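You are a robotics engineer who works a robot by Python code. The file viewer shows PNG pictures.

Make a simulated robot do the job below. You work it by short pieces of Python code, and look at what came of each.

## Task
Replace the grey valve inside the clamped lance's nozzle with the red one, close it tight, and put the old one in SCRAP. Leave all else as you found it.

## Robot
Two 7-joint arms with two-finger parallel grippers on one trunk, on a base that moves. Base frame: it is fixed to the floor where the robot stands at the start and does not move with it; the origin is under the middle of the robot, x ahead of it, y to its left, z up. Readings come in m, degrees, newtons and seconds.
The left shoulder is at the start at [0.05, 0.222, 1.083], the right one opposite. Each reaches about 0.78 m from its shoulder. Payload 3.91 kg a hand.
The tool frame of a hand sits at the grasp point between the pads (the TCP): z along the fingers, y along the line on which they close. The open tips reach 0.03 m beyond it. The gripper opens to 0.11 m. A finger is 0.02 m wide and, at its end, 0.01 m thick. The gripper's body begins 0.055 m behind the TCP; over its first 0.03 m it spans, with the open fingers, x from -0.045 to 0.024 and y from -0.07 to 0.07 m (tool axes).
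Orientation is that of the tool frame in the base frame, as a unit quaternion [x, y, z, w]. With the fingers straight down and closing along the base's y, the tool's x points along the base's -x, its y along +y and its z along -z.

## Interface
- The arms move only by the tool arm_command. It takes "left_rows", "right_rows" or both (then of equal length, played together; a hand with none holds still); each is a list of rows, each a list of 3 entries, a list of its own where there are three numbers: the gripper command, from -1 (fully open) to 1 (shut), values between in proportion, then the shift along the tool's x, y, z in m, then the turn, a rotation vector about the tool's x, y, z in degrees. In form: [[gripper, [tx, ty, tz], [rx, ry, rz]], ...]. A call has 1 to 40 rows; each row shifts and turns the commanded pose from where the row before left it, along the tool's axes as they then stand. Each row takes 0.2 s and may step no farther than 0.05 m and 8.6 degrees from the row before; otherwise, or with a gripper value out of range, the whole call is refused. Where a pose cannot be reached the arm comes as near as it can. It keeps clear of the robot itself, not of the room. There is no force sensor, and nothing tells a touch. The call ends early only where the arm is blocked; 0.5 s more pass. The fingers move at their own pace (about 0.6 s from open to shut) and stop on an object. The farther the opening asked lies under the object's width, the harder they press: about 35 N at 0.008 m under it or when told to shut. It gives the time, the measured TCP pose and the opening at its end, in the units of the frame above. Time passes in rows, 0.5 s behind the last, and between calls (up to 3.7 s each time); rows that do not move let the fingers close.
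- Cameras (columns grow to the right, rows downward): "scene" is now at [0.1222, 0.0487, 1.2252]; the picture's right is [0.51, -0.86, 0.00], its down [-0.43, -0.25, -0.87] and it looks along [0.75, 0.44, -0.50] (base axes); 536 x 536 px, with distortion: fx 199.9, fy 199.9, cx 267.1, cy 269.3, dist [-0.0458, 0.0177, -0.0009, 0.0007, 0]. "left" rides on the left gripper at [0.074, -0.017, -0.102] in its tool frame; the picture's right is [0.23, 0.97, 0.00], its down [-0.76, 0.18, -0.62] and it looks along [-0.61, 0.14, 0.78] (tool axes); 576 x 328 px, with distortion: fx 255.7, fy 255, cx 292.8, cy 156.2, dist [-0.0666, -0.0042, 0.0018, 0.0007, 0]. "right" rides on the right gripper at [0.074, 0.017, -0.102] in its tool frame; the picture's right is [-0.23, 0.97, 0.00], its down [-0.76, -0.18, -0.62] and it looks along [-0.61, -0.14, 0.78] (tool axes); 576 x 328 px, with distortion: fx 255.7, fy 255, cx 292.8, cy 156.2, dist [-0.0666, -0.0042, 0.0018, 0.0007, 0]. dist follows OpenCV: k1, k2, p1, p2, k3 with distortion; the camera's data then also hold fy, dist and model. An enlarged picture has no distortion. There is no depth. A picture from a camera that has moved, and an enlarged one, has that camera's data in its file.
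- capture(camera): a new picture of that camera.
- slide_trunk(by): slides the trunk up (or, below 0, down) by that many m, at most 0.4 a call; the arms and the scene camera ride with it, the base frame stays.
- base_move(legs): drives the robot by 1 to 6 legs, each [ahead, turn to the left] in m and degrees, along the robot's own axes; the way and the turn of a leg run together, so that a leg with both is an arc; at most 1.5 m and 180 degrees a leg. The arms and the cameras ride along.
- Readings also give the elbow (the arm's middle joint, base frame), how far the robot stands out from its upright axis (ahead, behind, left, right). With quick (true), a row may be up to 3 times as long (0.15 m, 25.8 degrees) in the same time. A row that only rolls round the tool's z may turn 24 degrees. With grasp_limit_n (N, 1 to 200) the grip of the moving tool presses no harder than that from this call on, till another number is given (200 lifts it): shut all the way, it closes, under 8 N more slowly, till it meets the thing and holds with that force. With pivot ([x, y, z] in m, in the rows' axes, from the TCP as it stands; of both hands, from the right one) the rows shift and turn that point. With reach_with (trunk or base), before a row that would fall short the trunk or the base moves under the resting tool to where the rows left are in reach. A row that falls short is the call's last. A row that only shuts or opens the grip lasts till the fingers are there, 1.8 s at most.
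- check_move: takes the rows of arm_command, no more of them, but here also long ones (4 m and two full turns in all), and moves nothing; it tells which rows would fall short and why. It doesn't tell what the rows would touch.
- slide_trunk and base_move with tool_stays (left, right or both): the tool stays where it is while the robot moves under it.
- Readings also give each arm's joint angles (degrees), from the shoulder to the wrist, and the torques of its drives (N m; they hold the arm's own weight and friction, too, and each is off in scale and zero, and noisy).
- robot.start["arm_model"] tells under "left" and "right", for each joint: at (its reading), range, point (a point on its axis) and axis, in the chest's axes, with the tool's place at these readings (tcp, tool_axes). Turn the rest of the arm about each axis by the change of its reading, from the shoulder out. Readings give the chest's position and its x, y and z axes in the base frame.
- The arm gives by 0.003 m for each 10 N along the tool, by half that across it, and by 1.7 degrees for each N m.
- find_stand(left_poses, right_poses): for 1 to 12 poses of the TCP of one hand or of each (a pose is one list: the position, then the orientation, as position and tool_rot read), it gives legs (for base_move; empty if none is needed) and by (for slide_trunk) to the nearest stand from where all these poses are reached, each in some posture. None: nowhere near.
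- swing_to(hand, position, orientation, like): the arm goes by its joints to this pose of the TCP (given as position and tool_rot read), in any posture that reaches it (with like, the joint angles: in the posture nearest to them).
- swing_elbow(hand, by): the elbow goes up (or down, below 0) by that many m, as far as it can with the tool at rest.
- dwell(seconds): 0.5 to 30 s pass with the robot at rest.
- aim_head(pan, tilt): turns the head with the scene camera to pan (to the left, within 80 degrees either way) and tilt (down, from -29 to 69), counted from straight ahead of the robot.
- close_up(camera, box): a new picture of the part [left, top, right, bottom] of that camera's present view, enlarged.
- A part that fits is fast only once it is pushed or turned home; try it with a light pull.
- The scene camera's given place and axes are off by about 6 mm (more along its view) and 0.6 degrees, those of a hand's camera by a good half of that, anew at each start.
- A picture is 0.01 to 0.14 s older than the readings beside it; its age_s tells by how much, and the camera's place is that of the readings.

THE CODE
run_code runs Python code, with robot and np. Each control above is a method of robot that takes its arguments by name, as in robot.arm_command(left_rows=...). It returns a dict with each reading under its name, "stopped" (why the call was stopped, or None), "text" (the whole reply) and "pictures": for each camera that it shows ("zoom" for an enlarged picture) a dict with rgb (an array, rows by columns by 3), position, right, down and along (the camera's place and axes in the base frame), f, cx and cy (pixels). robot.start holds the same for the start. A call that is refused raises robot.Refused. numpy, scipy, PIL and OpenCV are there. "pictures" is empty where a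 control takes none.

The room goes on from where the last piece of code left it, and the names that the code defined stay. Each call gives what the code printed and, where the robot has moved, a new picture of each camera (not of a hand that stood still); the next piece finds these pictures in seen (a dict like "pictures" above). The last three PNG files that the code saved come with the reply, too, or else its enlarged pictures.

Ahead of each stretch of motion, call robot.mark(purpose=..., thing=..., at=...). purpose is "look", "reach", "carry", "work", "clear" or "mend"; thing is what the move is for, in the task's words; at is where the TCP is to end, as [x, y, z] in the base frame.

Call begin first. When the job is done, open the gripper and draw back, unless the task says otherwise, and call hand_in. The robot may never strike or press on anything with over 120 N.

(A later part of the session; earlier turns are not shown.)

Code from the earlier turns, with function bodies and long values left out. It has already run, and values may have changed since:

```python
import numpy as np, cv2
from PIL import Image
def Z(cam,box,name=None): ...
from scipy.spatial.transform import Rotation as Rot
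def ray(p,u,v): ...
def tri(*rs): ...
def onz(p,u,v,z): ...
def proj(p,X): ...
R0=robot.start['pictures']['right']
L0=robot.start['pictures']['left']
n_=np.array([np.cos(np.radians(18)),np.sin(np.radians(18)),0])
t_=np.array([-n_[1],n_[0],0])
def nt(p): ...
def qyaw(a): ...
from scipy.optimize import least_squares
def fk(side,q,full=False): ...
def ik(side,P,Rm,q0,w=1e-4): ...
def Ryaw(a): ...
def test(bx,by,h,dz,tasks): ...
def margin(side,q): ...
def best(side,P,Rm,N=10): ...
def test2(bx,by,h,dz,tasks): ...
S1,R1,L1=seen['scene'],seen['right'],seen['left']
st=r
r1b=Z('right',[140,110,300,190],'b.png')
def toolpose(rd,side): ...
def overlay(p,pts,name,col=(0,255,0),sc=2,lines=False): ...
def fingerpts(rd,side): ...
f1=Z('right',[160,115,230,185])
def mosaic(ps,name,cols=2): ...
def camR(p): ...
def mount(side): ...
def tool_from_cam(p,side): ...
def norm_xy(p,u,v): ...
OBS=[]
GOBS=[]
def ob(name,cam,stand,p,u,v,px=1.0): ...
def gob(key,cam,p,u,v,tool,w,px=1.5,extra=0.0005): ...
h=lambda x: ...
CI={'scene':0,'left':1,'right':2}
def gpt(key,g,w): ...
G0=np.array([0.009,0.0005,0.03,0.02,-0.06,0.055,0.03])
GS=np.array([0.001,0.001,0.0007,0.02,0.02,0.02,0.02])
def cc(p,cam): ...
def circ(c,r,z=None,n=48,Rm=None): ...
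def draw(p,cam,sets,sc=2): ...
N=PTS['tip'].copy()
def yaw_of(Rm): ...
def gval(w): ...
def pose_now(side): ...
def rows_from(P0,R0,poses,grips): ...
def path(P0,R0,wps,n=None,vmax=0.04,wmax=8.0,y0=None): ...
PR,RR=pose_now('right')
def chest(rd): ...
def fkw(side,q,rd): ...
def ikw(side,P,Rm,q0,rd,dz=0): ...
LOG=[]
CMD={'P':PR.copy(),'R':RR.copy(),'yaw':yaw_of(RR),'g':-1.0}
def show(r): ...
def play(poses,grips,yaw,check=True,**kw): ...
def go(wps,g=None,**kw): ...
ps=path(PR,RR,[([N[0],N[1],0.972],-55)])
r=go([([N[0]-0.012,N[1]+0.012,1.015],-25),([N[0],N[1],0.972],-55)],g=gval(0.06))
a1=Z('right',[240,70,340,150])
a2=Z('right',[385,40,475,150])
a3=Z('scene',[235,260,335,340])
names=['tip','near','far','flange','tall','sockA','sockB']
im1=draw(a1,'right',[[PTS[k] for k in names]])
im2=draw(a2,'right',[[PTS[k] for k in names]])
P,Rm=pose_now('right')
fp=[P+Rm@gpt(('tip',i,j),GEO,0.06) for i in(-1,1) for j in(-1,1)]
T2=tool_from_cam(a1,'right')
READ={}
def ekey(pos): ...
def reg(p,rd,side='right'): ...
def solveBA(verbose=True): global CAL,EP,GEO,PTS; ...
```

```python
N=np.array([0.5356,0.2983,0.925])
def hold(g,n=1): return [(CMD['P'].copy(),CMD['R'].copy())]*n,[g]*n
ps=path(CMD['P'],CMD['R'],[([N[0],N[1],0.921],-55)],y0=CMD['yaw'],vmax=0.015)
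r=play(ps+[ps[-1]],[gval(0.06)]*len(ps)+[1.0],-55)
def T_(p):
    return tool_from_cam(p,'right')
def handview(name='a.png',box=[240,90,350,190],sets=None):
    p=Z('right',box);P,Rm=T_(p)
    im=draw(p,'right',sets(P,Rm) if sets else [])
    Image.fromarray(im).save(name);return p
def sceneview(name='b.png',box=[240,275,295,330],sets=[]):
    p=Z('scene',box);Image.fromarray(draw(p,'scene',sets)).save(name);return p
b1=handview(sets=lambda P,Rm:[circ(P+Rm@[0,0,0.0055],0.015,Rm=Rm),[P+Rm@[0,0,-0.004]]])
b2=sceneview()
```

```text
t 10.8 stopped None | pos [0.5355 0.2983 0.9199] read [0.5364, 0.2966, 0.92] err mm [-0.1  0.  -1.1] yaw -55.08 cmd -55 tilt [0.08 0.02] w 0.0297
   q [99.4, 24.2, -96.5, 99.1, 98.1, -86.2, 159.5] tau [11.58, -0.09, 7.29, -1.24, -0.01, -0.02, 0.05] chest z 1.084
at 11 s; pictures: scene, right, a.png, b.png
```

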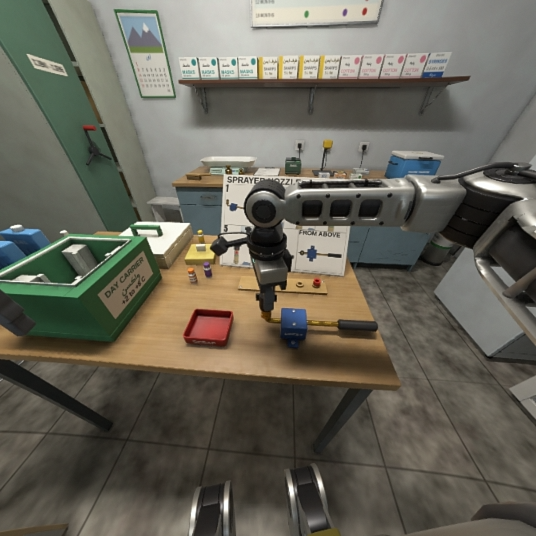

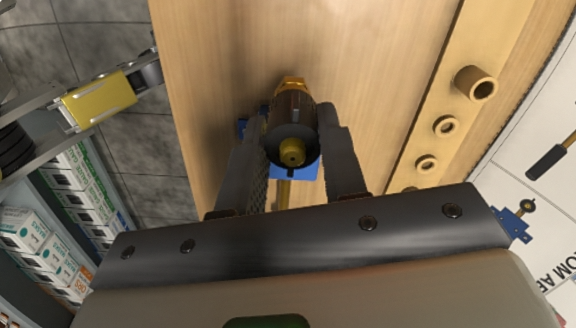

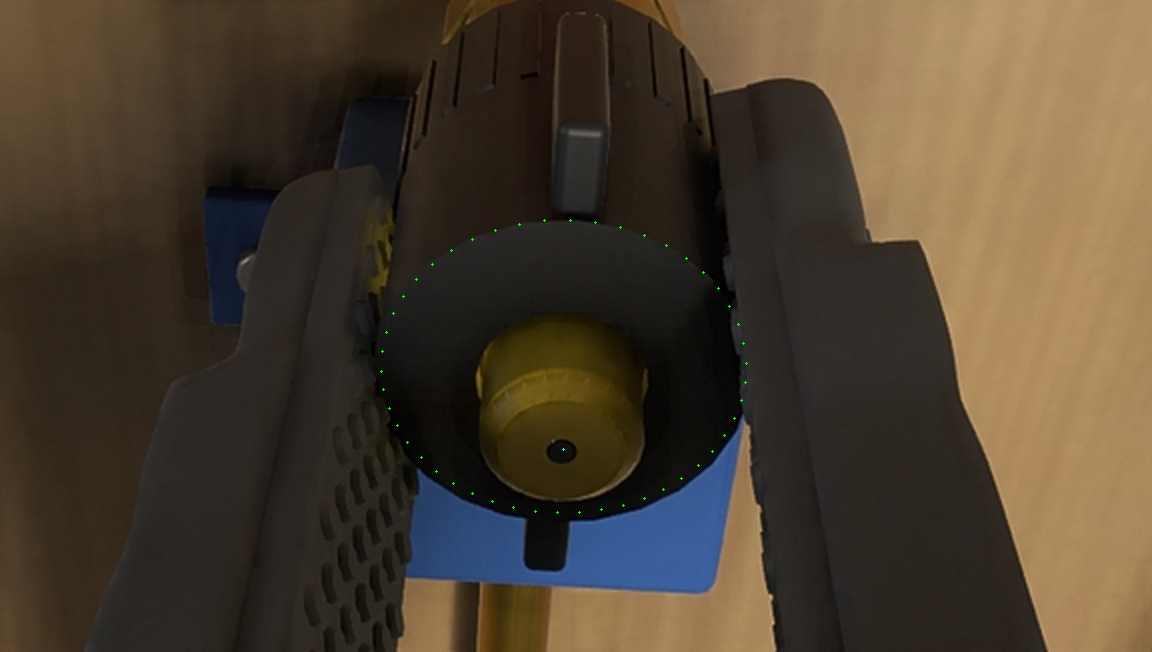

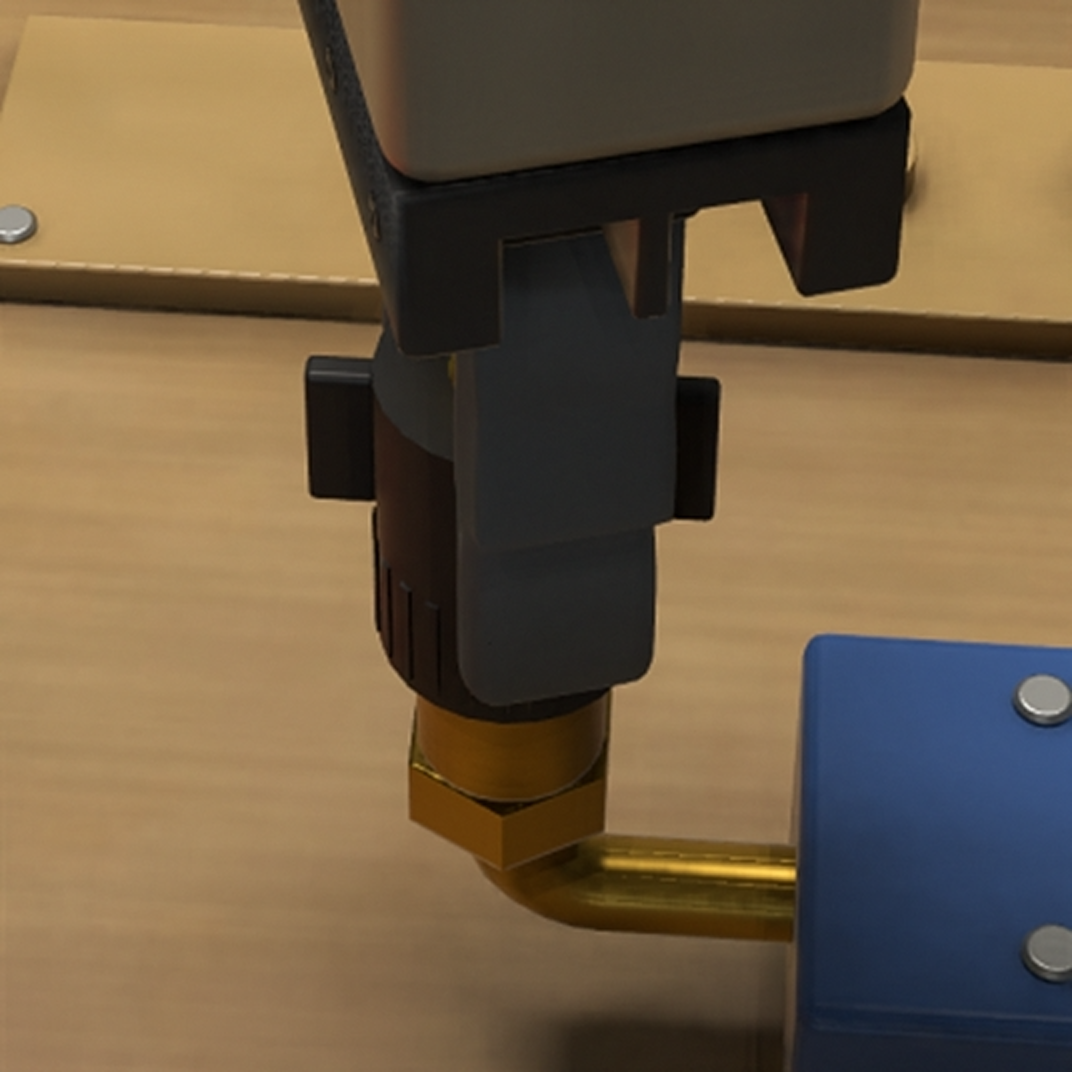

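```python
robot.mark(purpose='work',thing='nozzle cap (unscrew)',at=[N[0],N[1],0.924])
def twist(steps,dz,g=1.0,**kw):
    ys=CMD['yaw']+np.cumsum(steps);u=np.cumsum(np.abs(steps))/np.sum(np.abs(steps))
    ps=[(CMD['P']+[0,0,dz*k],Ryaw(y)) for y,k in zip(ys,u)]
    return play(ps,g,float(ys[-1]),**kw)
r=twist([2,3,4,6,8,8,8,8,8,8,8,8,8,3],0.0007)
b3=handview(sets=lambda P,Rm:[circ(P+Rm@[0,0,0.0055],0.015,Rm=Rm),[P+Rm@[0,0,-0.004]]])
b4=sceneview()
```

```text
t 14.0 stopped None | pos [0.5351 0.2976 0.9202] read [0.5364, 0.2983, 0.9204] err mm [-0.5 -0.7 -1.5] yaw 34.97 cmd 35.0 tilt [0.09 0.1 ] w 0.0297
   q [97.3, 24.4, -93.2, 99.1, 96.4, -88.8, 69.8] tau [13.79, 0.18, 9.45, -0.27, 0.37, -0.15, 0.0] chest z 1.0802
at 14 s; pictures: scene, right, a.png, b.png
```

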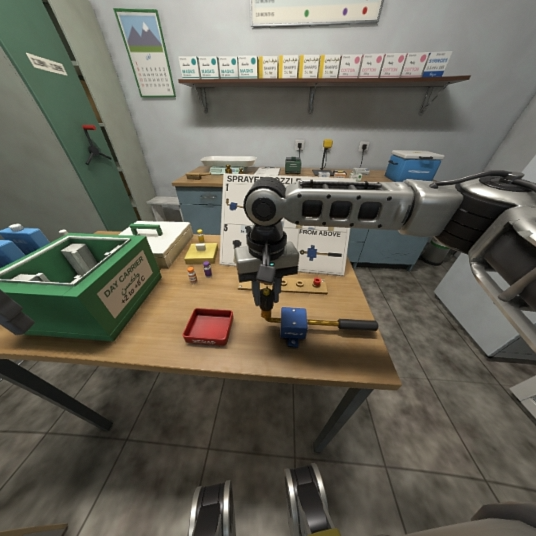

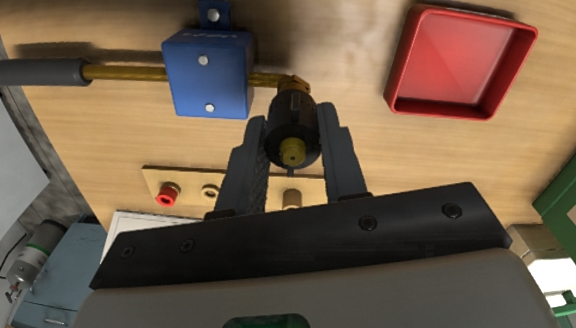

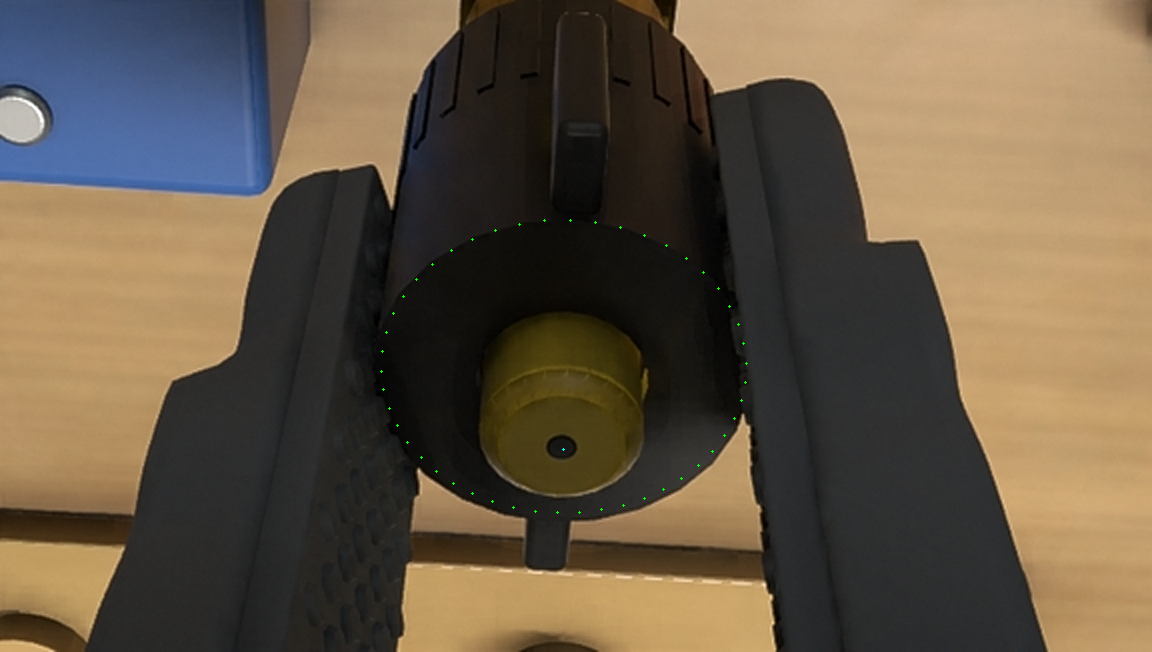

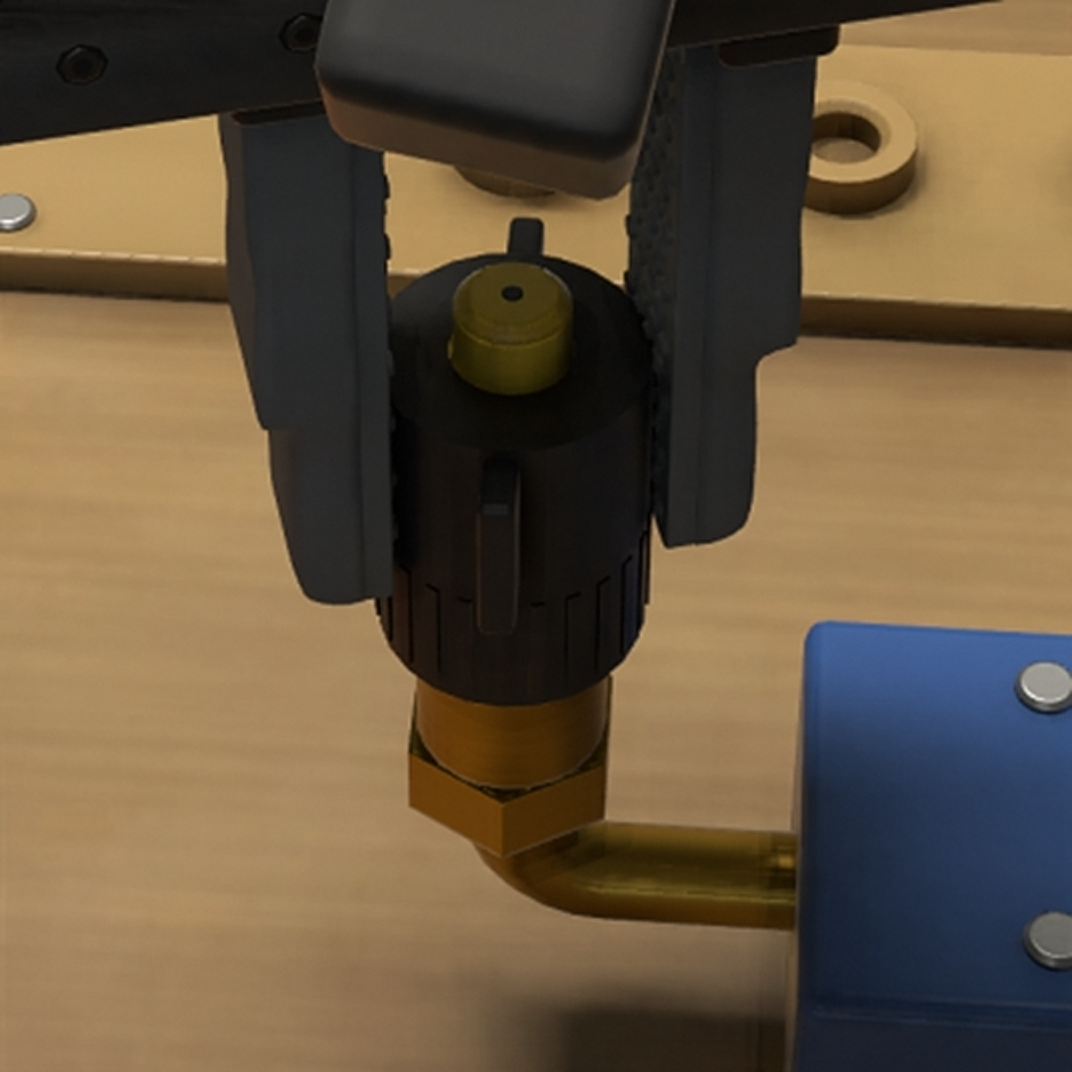

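```python
r=twist([8.2]*28,0.0010)
def dark_dot(p,u,v,rad=14):
    g=p['rgb'][:,:,0].astype(float);u0,v0=int(round(u)),int(round(v))
    W=g[v0-rad:v0+rad+1,u0-rad:u0+rad+1];th=(np.median(W)+W.min())/2
    m=np.clip(th-W,0,None)>0;ys,xs=np.nonzero(m);return xs.mean()+u0-rad,ys.mean()+v0-rad
b5=handview(sets=lambda P,Rm:[circ(P+Rm@[0,0,0.0055],0.015,Rm=Rm),[P+Rm@[0,0,-0.004]]])
b6=sceneview()
def intool(p,u,v,z=None):
    """ray in the tool frame; point at tool height z, or nearest to the tool axis"""
    P,Rm=T_(p);o,d=ray(cc(p,'right'),u,v);o=Rm.T@(o-P);d=Rm.T@d
    s=(z-o[2])/d[2] if z is not None else -(o[:2]@d[:2])/(d[:2]@d[:2])
    return o+s*d
for p in (b1,b3,b5):
    uv=dark_dot(p,280,221);print(uv,intool(p,*uv)*1000)
```

```text
t 20.0 stopped None | pos [0.5365 0.2974 0.9219] read [0.5368, 0.2985, 0.9207] err mm [ 0.9 -0.9 -0.8] yaw 264.85 cmd 264.6 tilt [ 0.17 -0.16] w 0.0297
   q [91.4, 24.3, -87.1, 99.1, 91.7, -93.5, -159.7] tau [11.78, 0.06, 7.83, -0.27, -0.15, 0.11, 0.03] chest z 1.0872
(np.float64(280.35460992907804), np.float64(225.4822695035461)) [ 0.0255 -0.1071 -4.2564]
(np.float64(280.2554744525547), np.float64(223.03649635036496)) [ 0.0298 -0.1252 -3.6563]
(np.float64(280.75735294117646), np.float64(218.5735294117647)) [ 0.0129 -0.0543 -2.5485]
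at 20 s; pictures: scene, right, a.png, b.png
```

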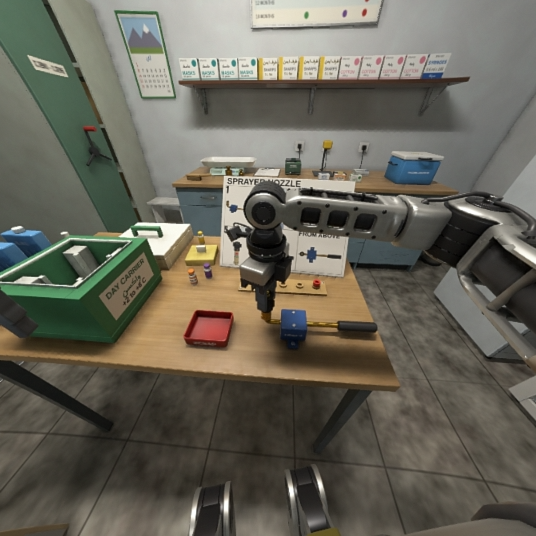

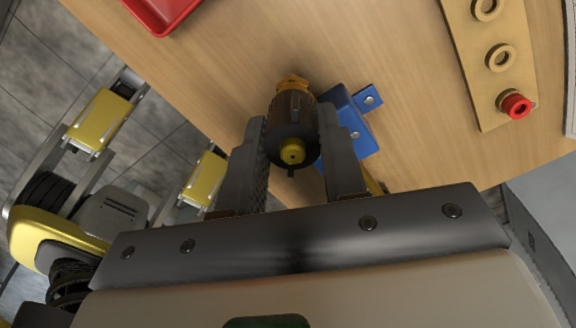

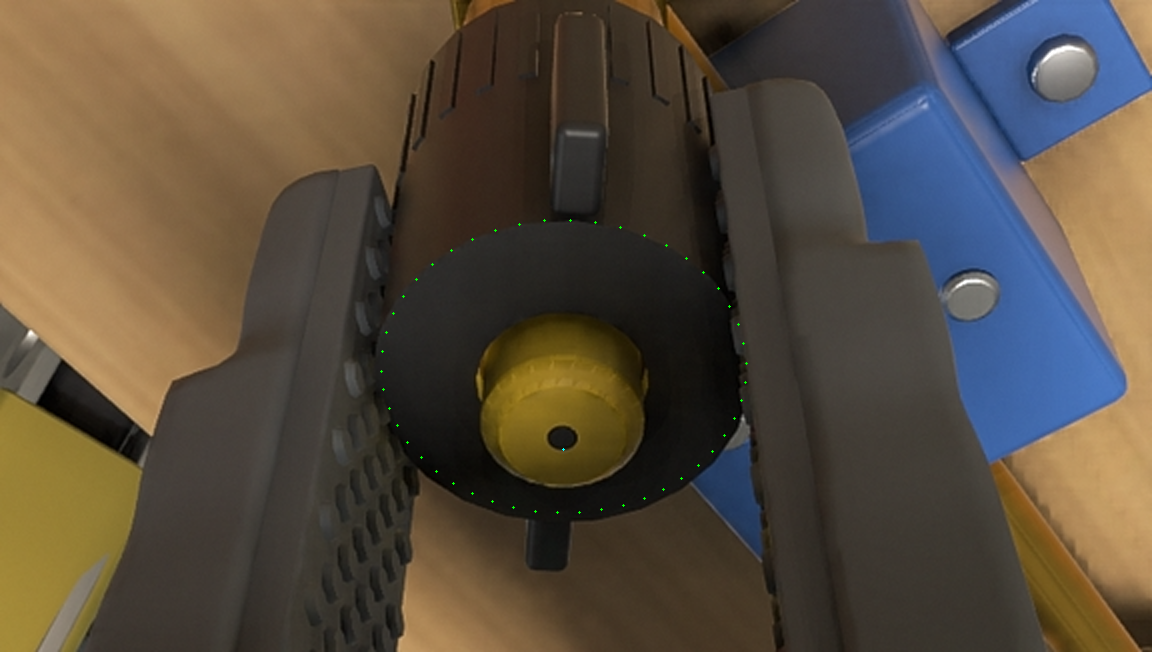

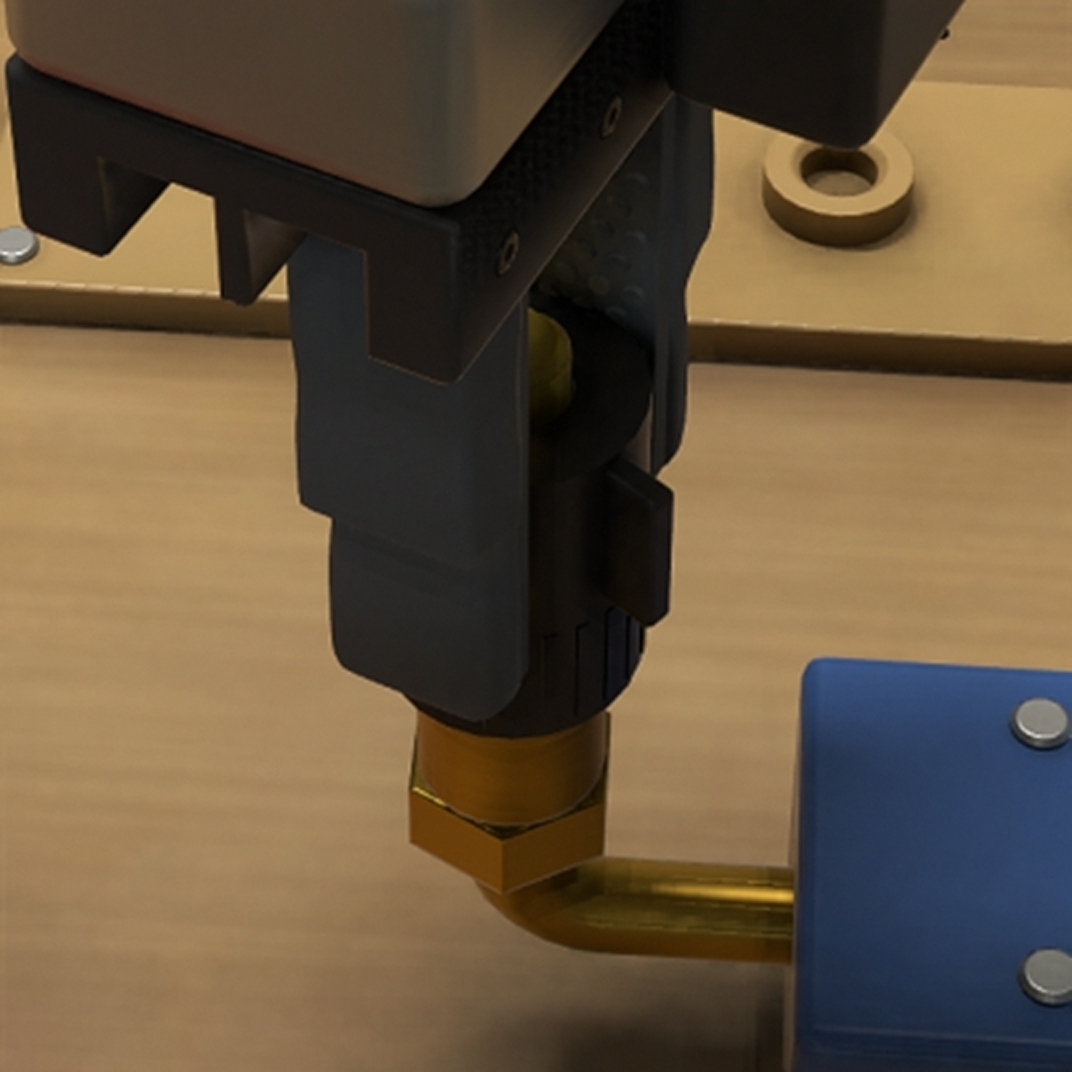

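```python
def roll_seq(total,mx=22.0):
    m=int(np.ceil(abs(total)/mx))+1
    v=np.ones(m);v[0]=v[-1]=0.5
    return list(total*v/v.sum())
def regrip(back,dz=0.0):
    go_=gval(0.06);P=CMD['P'].copy();y=CMD['yaw'];ps=[(P,Ryaw(y))];gs=[go_]
    for s in roll_seq(back): y+=s;ps.append((P,Ryaw(y)));gs.append(go_)
    P=P+[0,0,dz];ps.append((P,Ryaw(y)));gs.append(go_)
    ps.append((P,Ryaw(y)));gs.append(1.0)
    return play(ps,gs,y)
TURN=319.6
r=regrip(-222,-0.0005)
b7=handview('b.png');uv=dark_dot(b7,280,218);print(uv,intool(b7,*uv)*1000)
assert 0.028<r['right_grip_width']<0.032
r=twist([4]+[8.3]*26+[4],0.0032);TURN+=8+8.3*26
b8=handview('a.png');uv=dark_dot(b8,280,212,18);print(uv,intool(b8,*uv)*1000,TURN)
```

```text
t 24.0 stopped None | pos [0.5353 0.2978 0.9202] read [0.5367, 0.2986, 0.9204] err mm [-0.3 -0.5 -2. ] yaw 42.68 cmd 42.6 tilt [ 0.21 -0.09] w 0.0302
   q [92.2, 24.4, -89.2, 99.3, 92.1, -91.4, 62.6] tau [12.1, -0.5, 6.96, -0.59, -0.04, -0.03, 0.08] chest z 1.0929
(np.float64(280.7985611510791), np.float64(221.70503597122303)) [ 0.0105 -0.0443 -3.3265]
t 29.9 stopped None | pos [0.5357 0.2995 0.9228] read [0.5362, 0.2977, 0.9224] err mm [ 0.1  1.2 -2.6] yaw 266.4 cmd 266.4 tilt [-0.08 -0.  ] w 0.0302
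   q [89.7, 24.3, -86.1, 99.1, 90.5, -93.8, -161.3] tau [13.79, -0.14, 9.45, -0.69, -0.25, -0.05, 0.02] chest z 1.0946
(np.float64(280.9503546099291), np.float64(216.7872340425532)) [ 0.0064 -0.0268 -2.101 ] 543.4000000000001
at 30 s; pictures: scene, b.png, a.png
```

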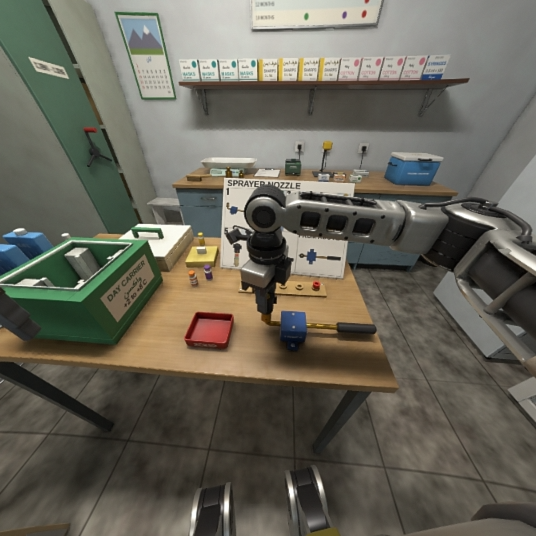

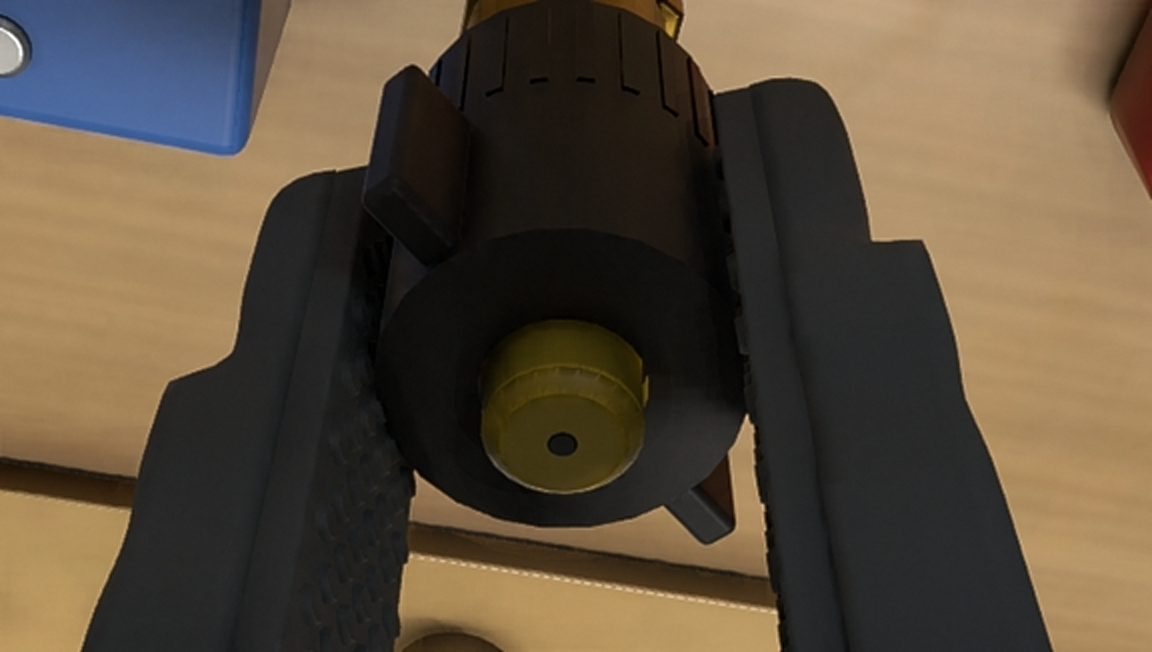

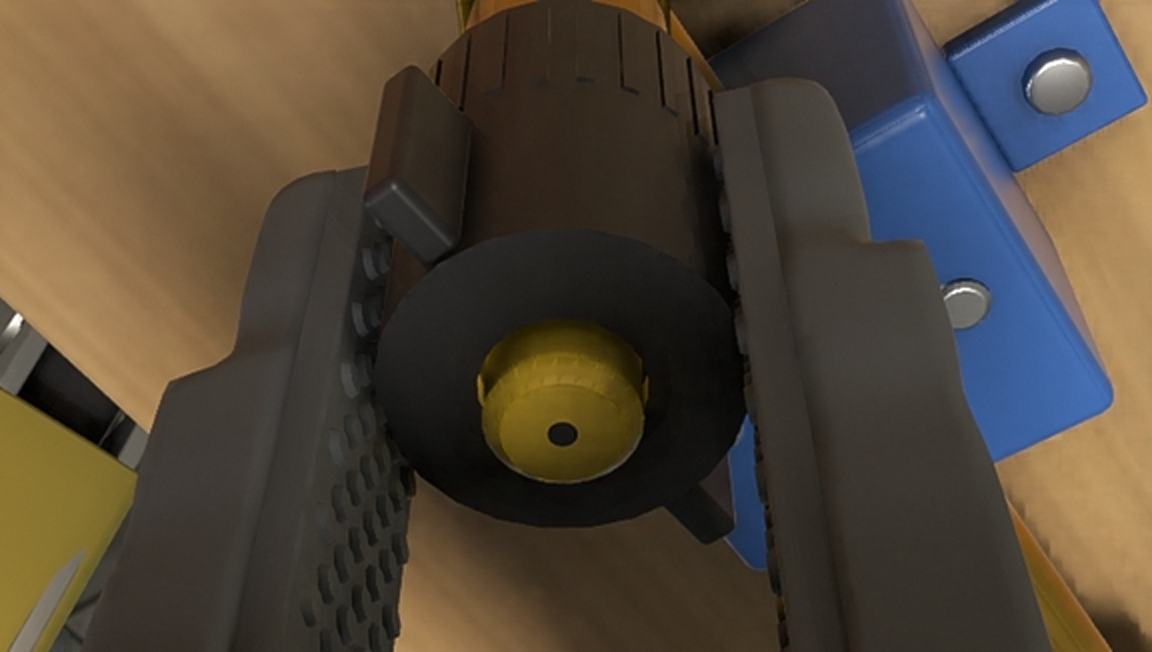

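```python
r=regrip(-322,-0.0017)
b9=handview('b.png');uv=dark_dot(b9,280,216);print(uv,intool(b9,*uv)*1000)
assert 0.028<r['right_grip_width']<0.032
r=twist([3]+[8.3]*38+[3],0.0040);TURN+=6+8.3*38
b10=handview('a.png');uv=dark_dot(b10,280,206,18);print(uv,intool(b10,*uv)*1000,TURN)
```

```text
t 35.1 stopped None | pos [0.5354 0.2993 0.9226] read [0.5364, 0.2966, 0.9231] err mm [-0.2  1.  -1.1] yaw -55.56 cmd -55.6 tilt [-0.01 -0.25] w 0.0295
   q [92.1, 24.3, -89.9, 99.1, 92.1, -90.9, 160.7] tau [12.16, 0.43, 7.3, -0.11, -0.16, 0.12, 0.06] chest z 1.0988
(np.float64(280.618320610687), np.float64(213.0916030534351)) [ 0.0196 -0.0823 -1.169 ]
t 43.4 stopped None | pos [0.5361 0.2983 0.9253] read [0.5351, 0.2977, 0.9244] err mm [ 0.5  0.  -2.4] yaw 265.66 cmd 265.8 tilt [-0.19 -0.1 ] w 0.0295
   q [89.6, 24.3, -86.5, 99.1, 90.3, -93.5, -160.6] tau [13.96, 0.52, 9.12, 0.07, -0.16, 0.18, 0.0] chest z 1.0993
(np.float64(280.68382352941177), np.float64(206.38970588235293)) [ 0.0191 -0.0804  0.5494] 864.8000000000002
at 43 s; pictures: scene, b.png, a.png
```

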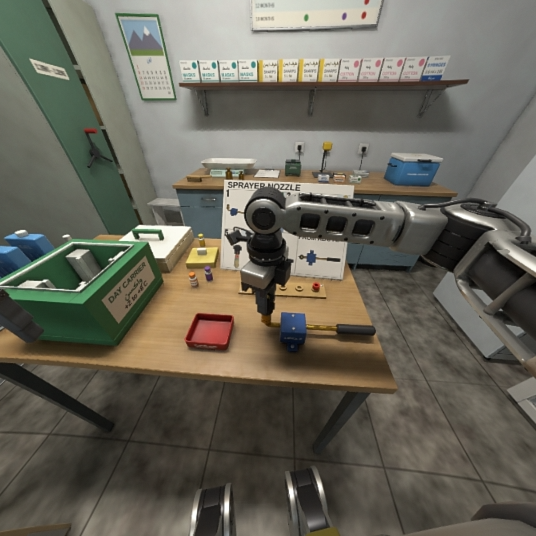

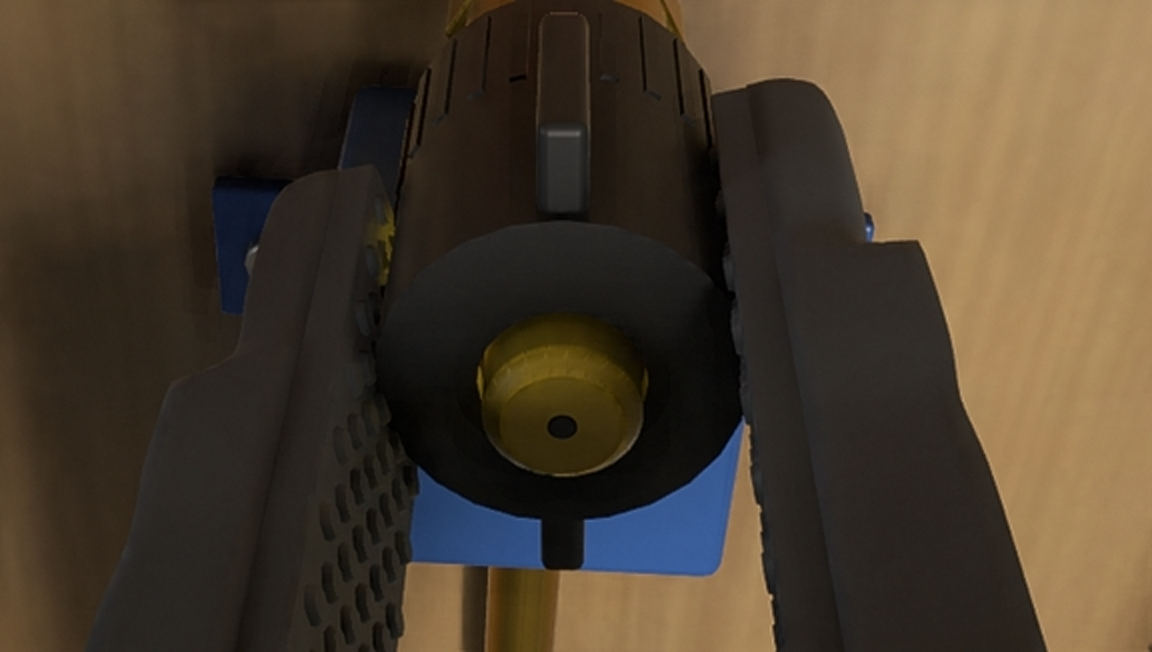

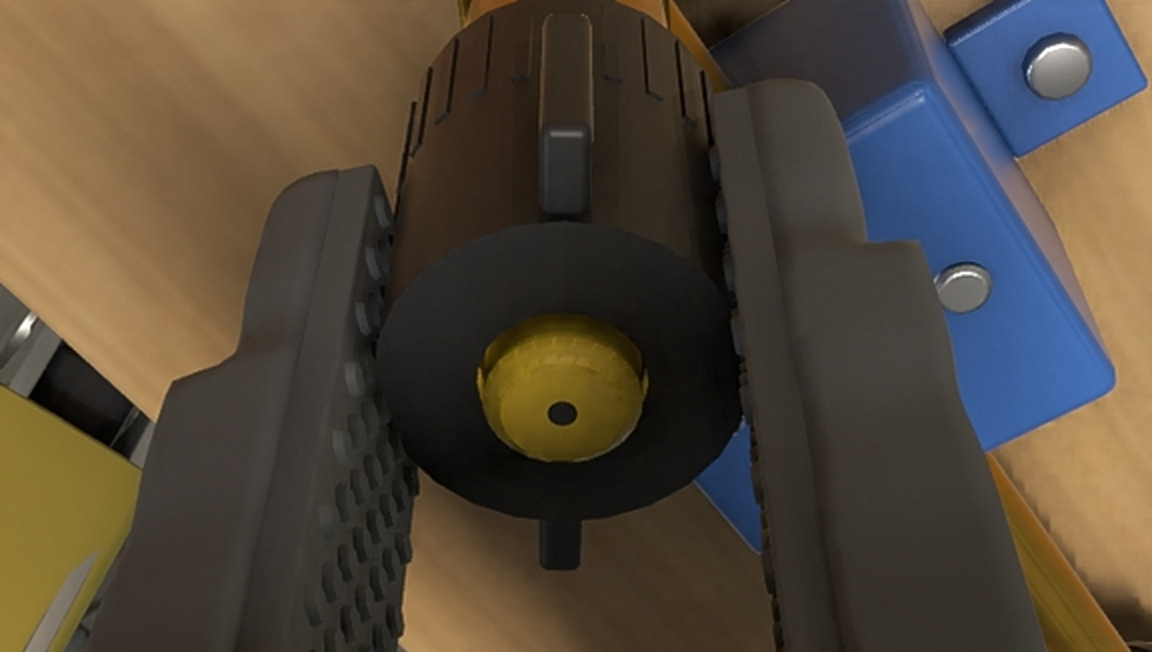

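```python
r=regrip(-219,-0.0020)
b11=handview('b.png');uv=dark_dot(b11,280,206);print(uv,intool(b11,*uv)*1000)
assert 0.028<r['right_grip_width']<0.032
r=twist([3]+[8.3]*26+[3],0.0033);TURN+=6+8.3*26
b12=handview('a.png');uv=dark_dot(b12,280,200,18);print(uv,intool(b12,*uv)*1000,TURN)
```

```text
t 47.6 stopped None | pos [0.535  0.2974 0.923 ] read [0.5358, 0.2983, 0.9237] err mm [-0.6 -0.9 -2.7] yaw 46.75 cmd 46.8 tilt [-0.01 -0.23] w 0.0302
   q [91.3, 24.3, -88.8, 99.2, 91.4, -91.8, 58.5] tau [12.2, 0.12, 7.28, -0.57, -0.03, 0.06, 0.09] chest z 1.0988
(np.float64(280.54744525547443), np.float64(210.43795620437956)) [ 0.023  -0.0965 -0.493 ]
t 53.6 stopped None | pos [0.5355 0.299  0.928 ] read [0.5359, 0.2988, 0.9278] err mm [-0.1  0.7 -1. ] yaw 268.49 cmd 268.6 tilt [-0.21  0.31] w 0.0302
   q [90.1, 24.5, -87.1, 99.2, 90.7, -92.7, -163.5] tau [12.11, 0.22, 7.14, -0.53, -0.06, 0.01, 0.02] chest z 1.1018
(np.float64(280.4812030075188), np.float64(199.18045112781954)) [ 0.0289 -0.1214  2.4367] 1086.6000000000001
at 54 s; pictures: scene, b.png, a.png
```

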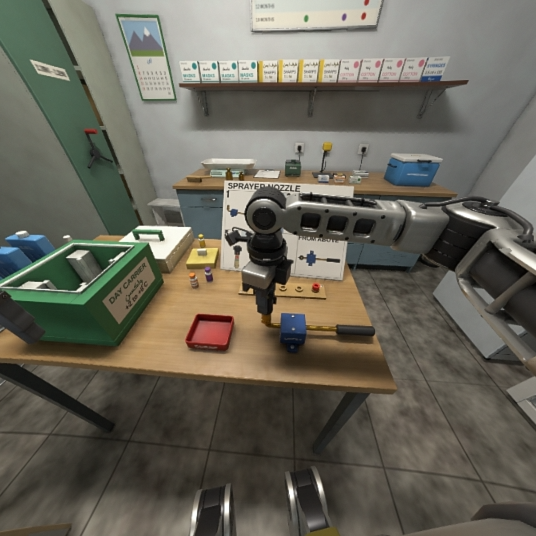

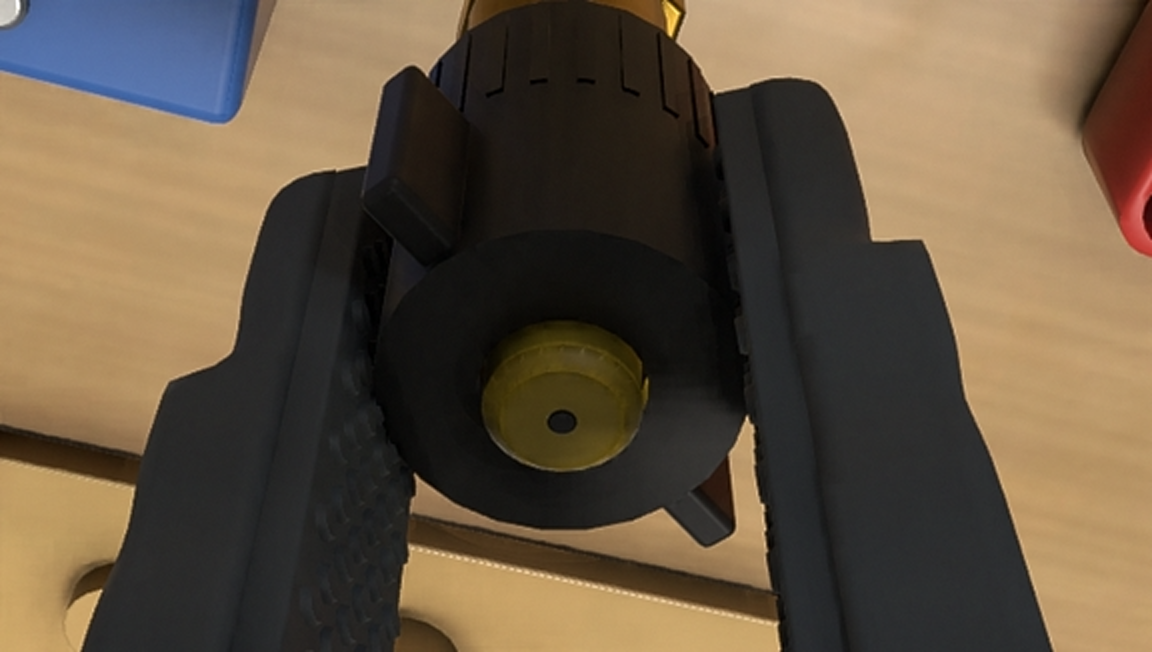

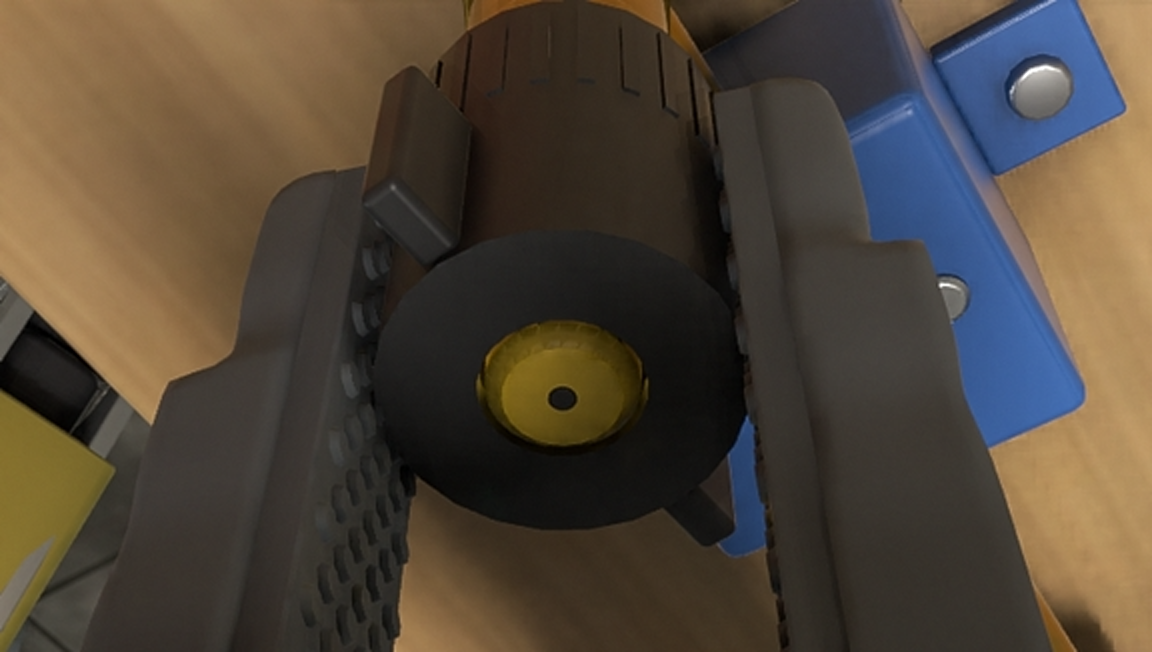

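```python
CAPXY=np.array([0.665,0.0])@np.array([n_[:2],t_[:2]]);print(CAPXY)
robot.mark(purpose='carry',thing='nozzle cap',at=[CAPXY[0],CAPXY[1],0.846])
r=go([([N[0],N[1],0.988],CMD['yaw'])],vmax=0.008)
c1=sceneview('a.png',[240,280,295,335])
c2=handview('b.png',[230,50,350,170])
# table height from the rack's corners
print(tri(ray(cc(a3,'scene'),h(35),h(430)),ray(cc(r1b,'right'),544,105)),tri(ray(cc(a3,'scene'),h(33),h(413)),ray(cc(r1b,'right'),545,114)))
print(tri(ray(cc(a3,'scene'),h(984),h(480)),ray(cc(f1,'right'),h(119),h(184))),tri(ray(cc(a3,'scene'),h(986),h(464)),ray(cc(f1,'right'),h(104),h(207))))
```

```text
[0.6325 0.2055]
t 55.6 stopped None | pos [0.535  0.2981 0.9856] read [0.5357, 0.2958, 0.9855] err mm [-0.6 -0.2 -2.4] yaw 268.3 cmd 268.6 tilt [-0.24  0.12] w 0.0302
   q [95.2, 24.0, -82.5, 97.8, 96.3, -98.7, -163.4] tau [11.79, 0.13, 7.1, -0.61, -0.08, 0.11, 0.11] chest z 1.1017
(array([0.6252, 0.427 , 0.8   ]), [0.0004, 0.0004]) (array([0.6274, 0.4284, 0.8043]), [0.0003, 0.0003])
(array([0.7064, 0.1759, 0.8002]), [0.0005, 0.0005]) (array([0.7067, 0.1763, 0.8066]), [0.0001, 0.0001])
at 56 s; pictures: scene, right, a.png, b.png
```

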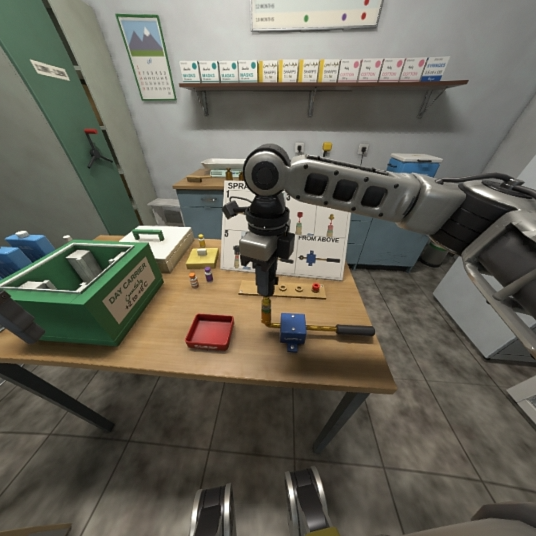

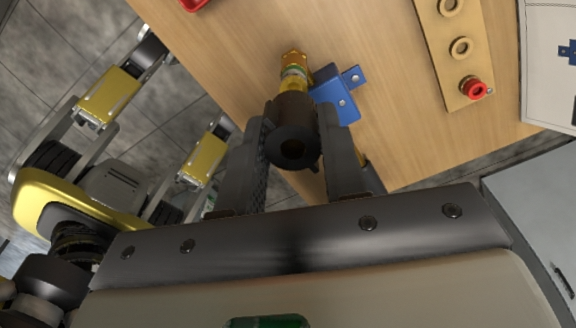

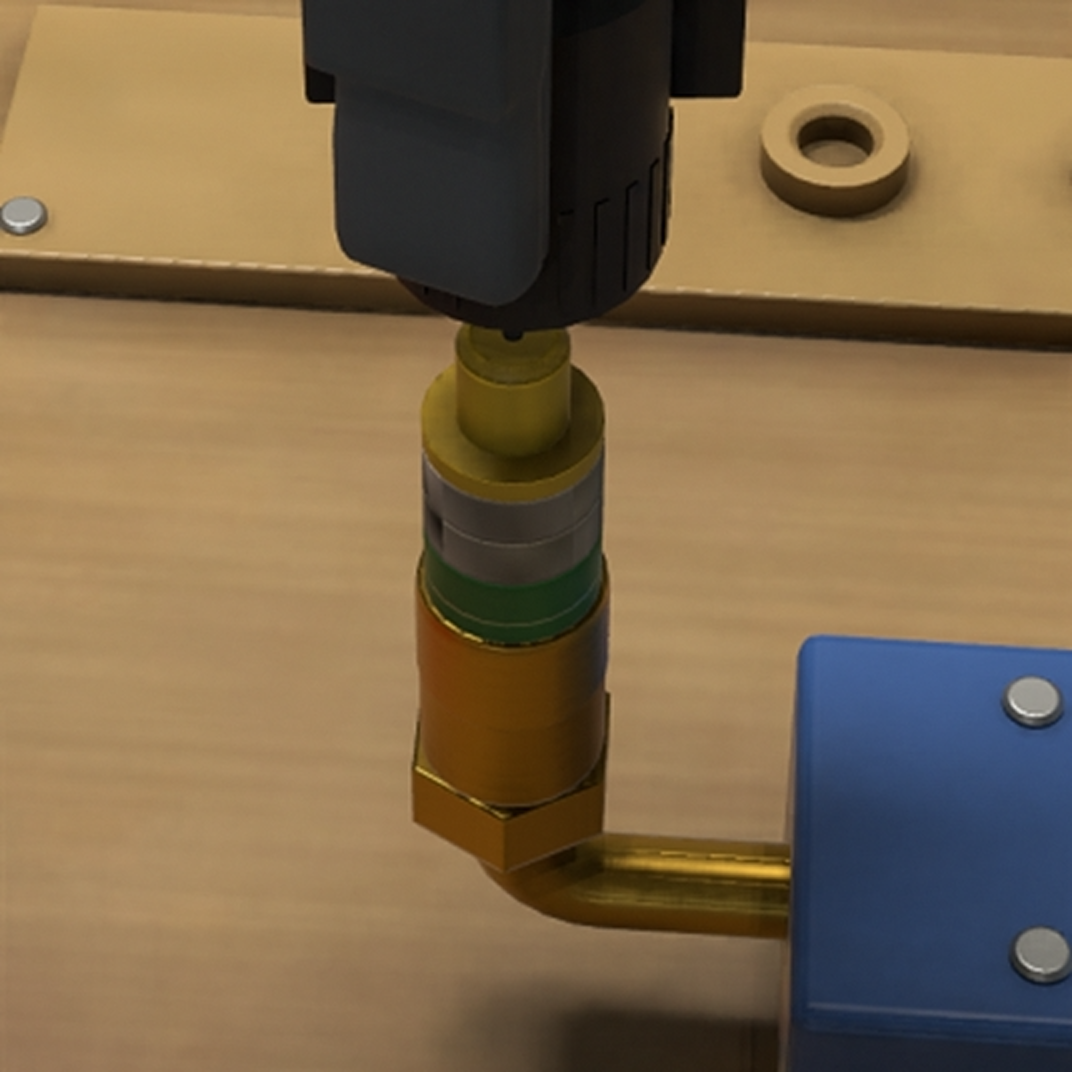

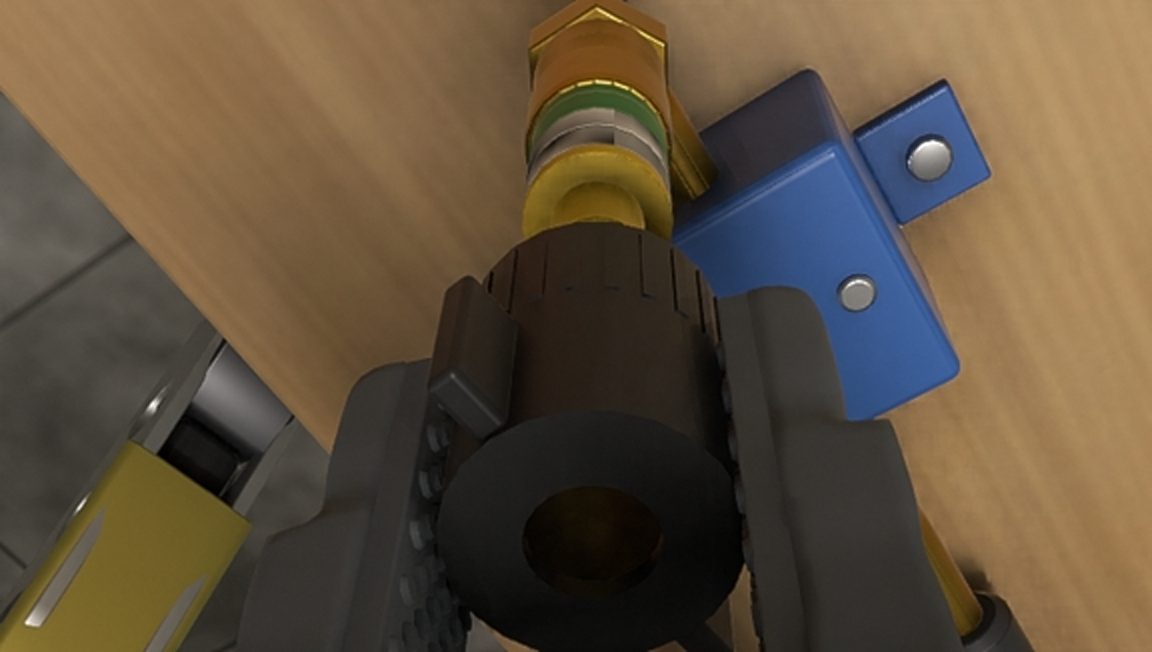

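```python
cx,cy=CAPXY
mid=0.45*N[:2]+0.55*CAPXY
ps=path(CMD['P'],CMD['R'],[([mid[0],mid[1],0.975],215),([cx-0.004,cy+0.004,0.905],165),([cx,cy,0.862],150)],y0=CMD['yaw'])
ps+=[(np.array([cx,cy,z]),Ryaw(150)) for z in (0.855,0.850,0.8475,0.8465)]
print(len(ps))
r=play(ps,1.0,150)
d1=sceneview('a.png',[245,275,335,345])
d2=handview('b.png',[240,70,350,190])
```

```text
20
t 59.9 stopped None | pos [0.6327 0.2037 0.8446] read [0.6312, 0.2041, 0.8446] err mm [ 0.3 -1.8 -1.9] yaw 150.13 cmd 150 tilt [-0.16 -0.13] w 0.0302
   q [82.6, 42.3, -91.4, 97.5, 83.8, -84.4, -64.4] tau [11.59, 0.22, 7.28, 0.76, -0.18, 0.05, 0.12] chest z 1.0962
at 60 s; pictures: scene, right, a.png, b.png
```

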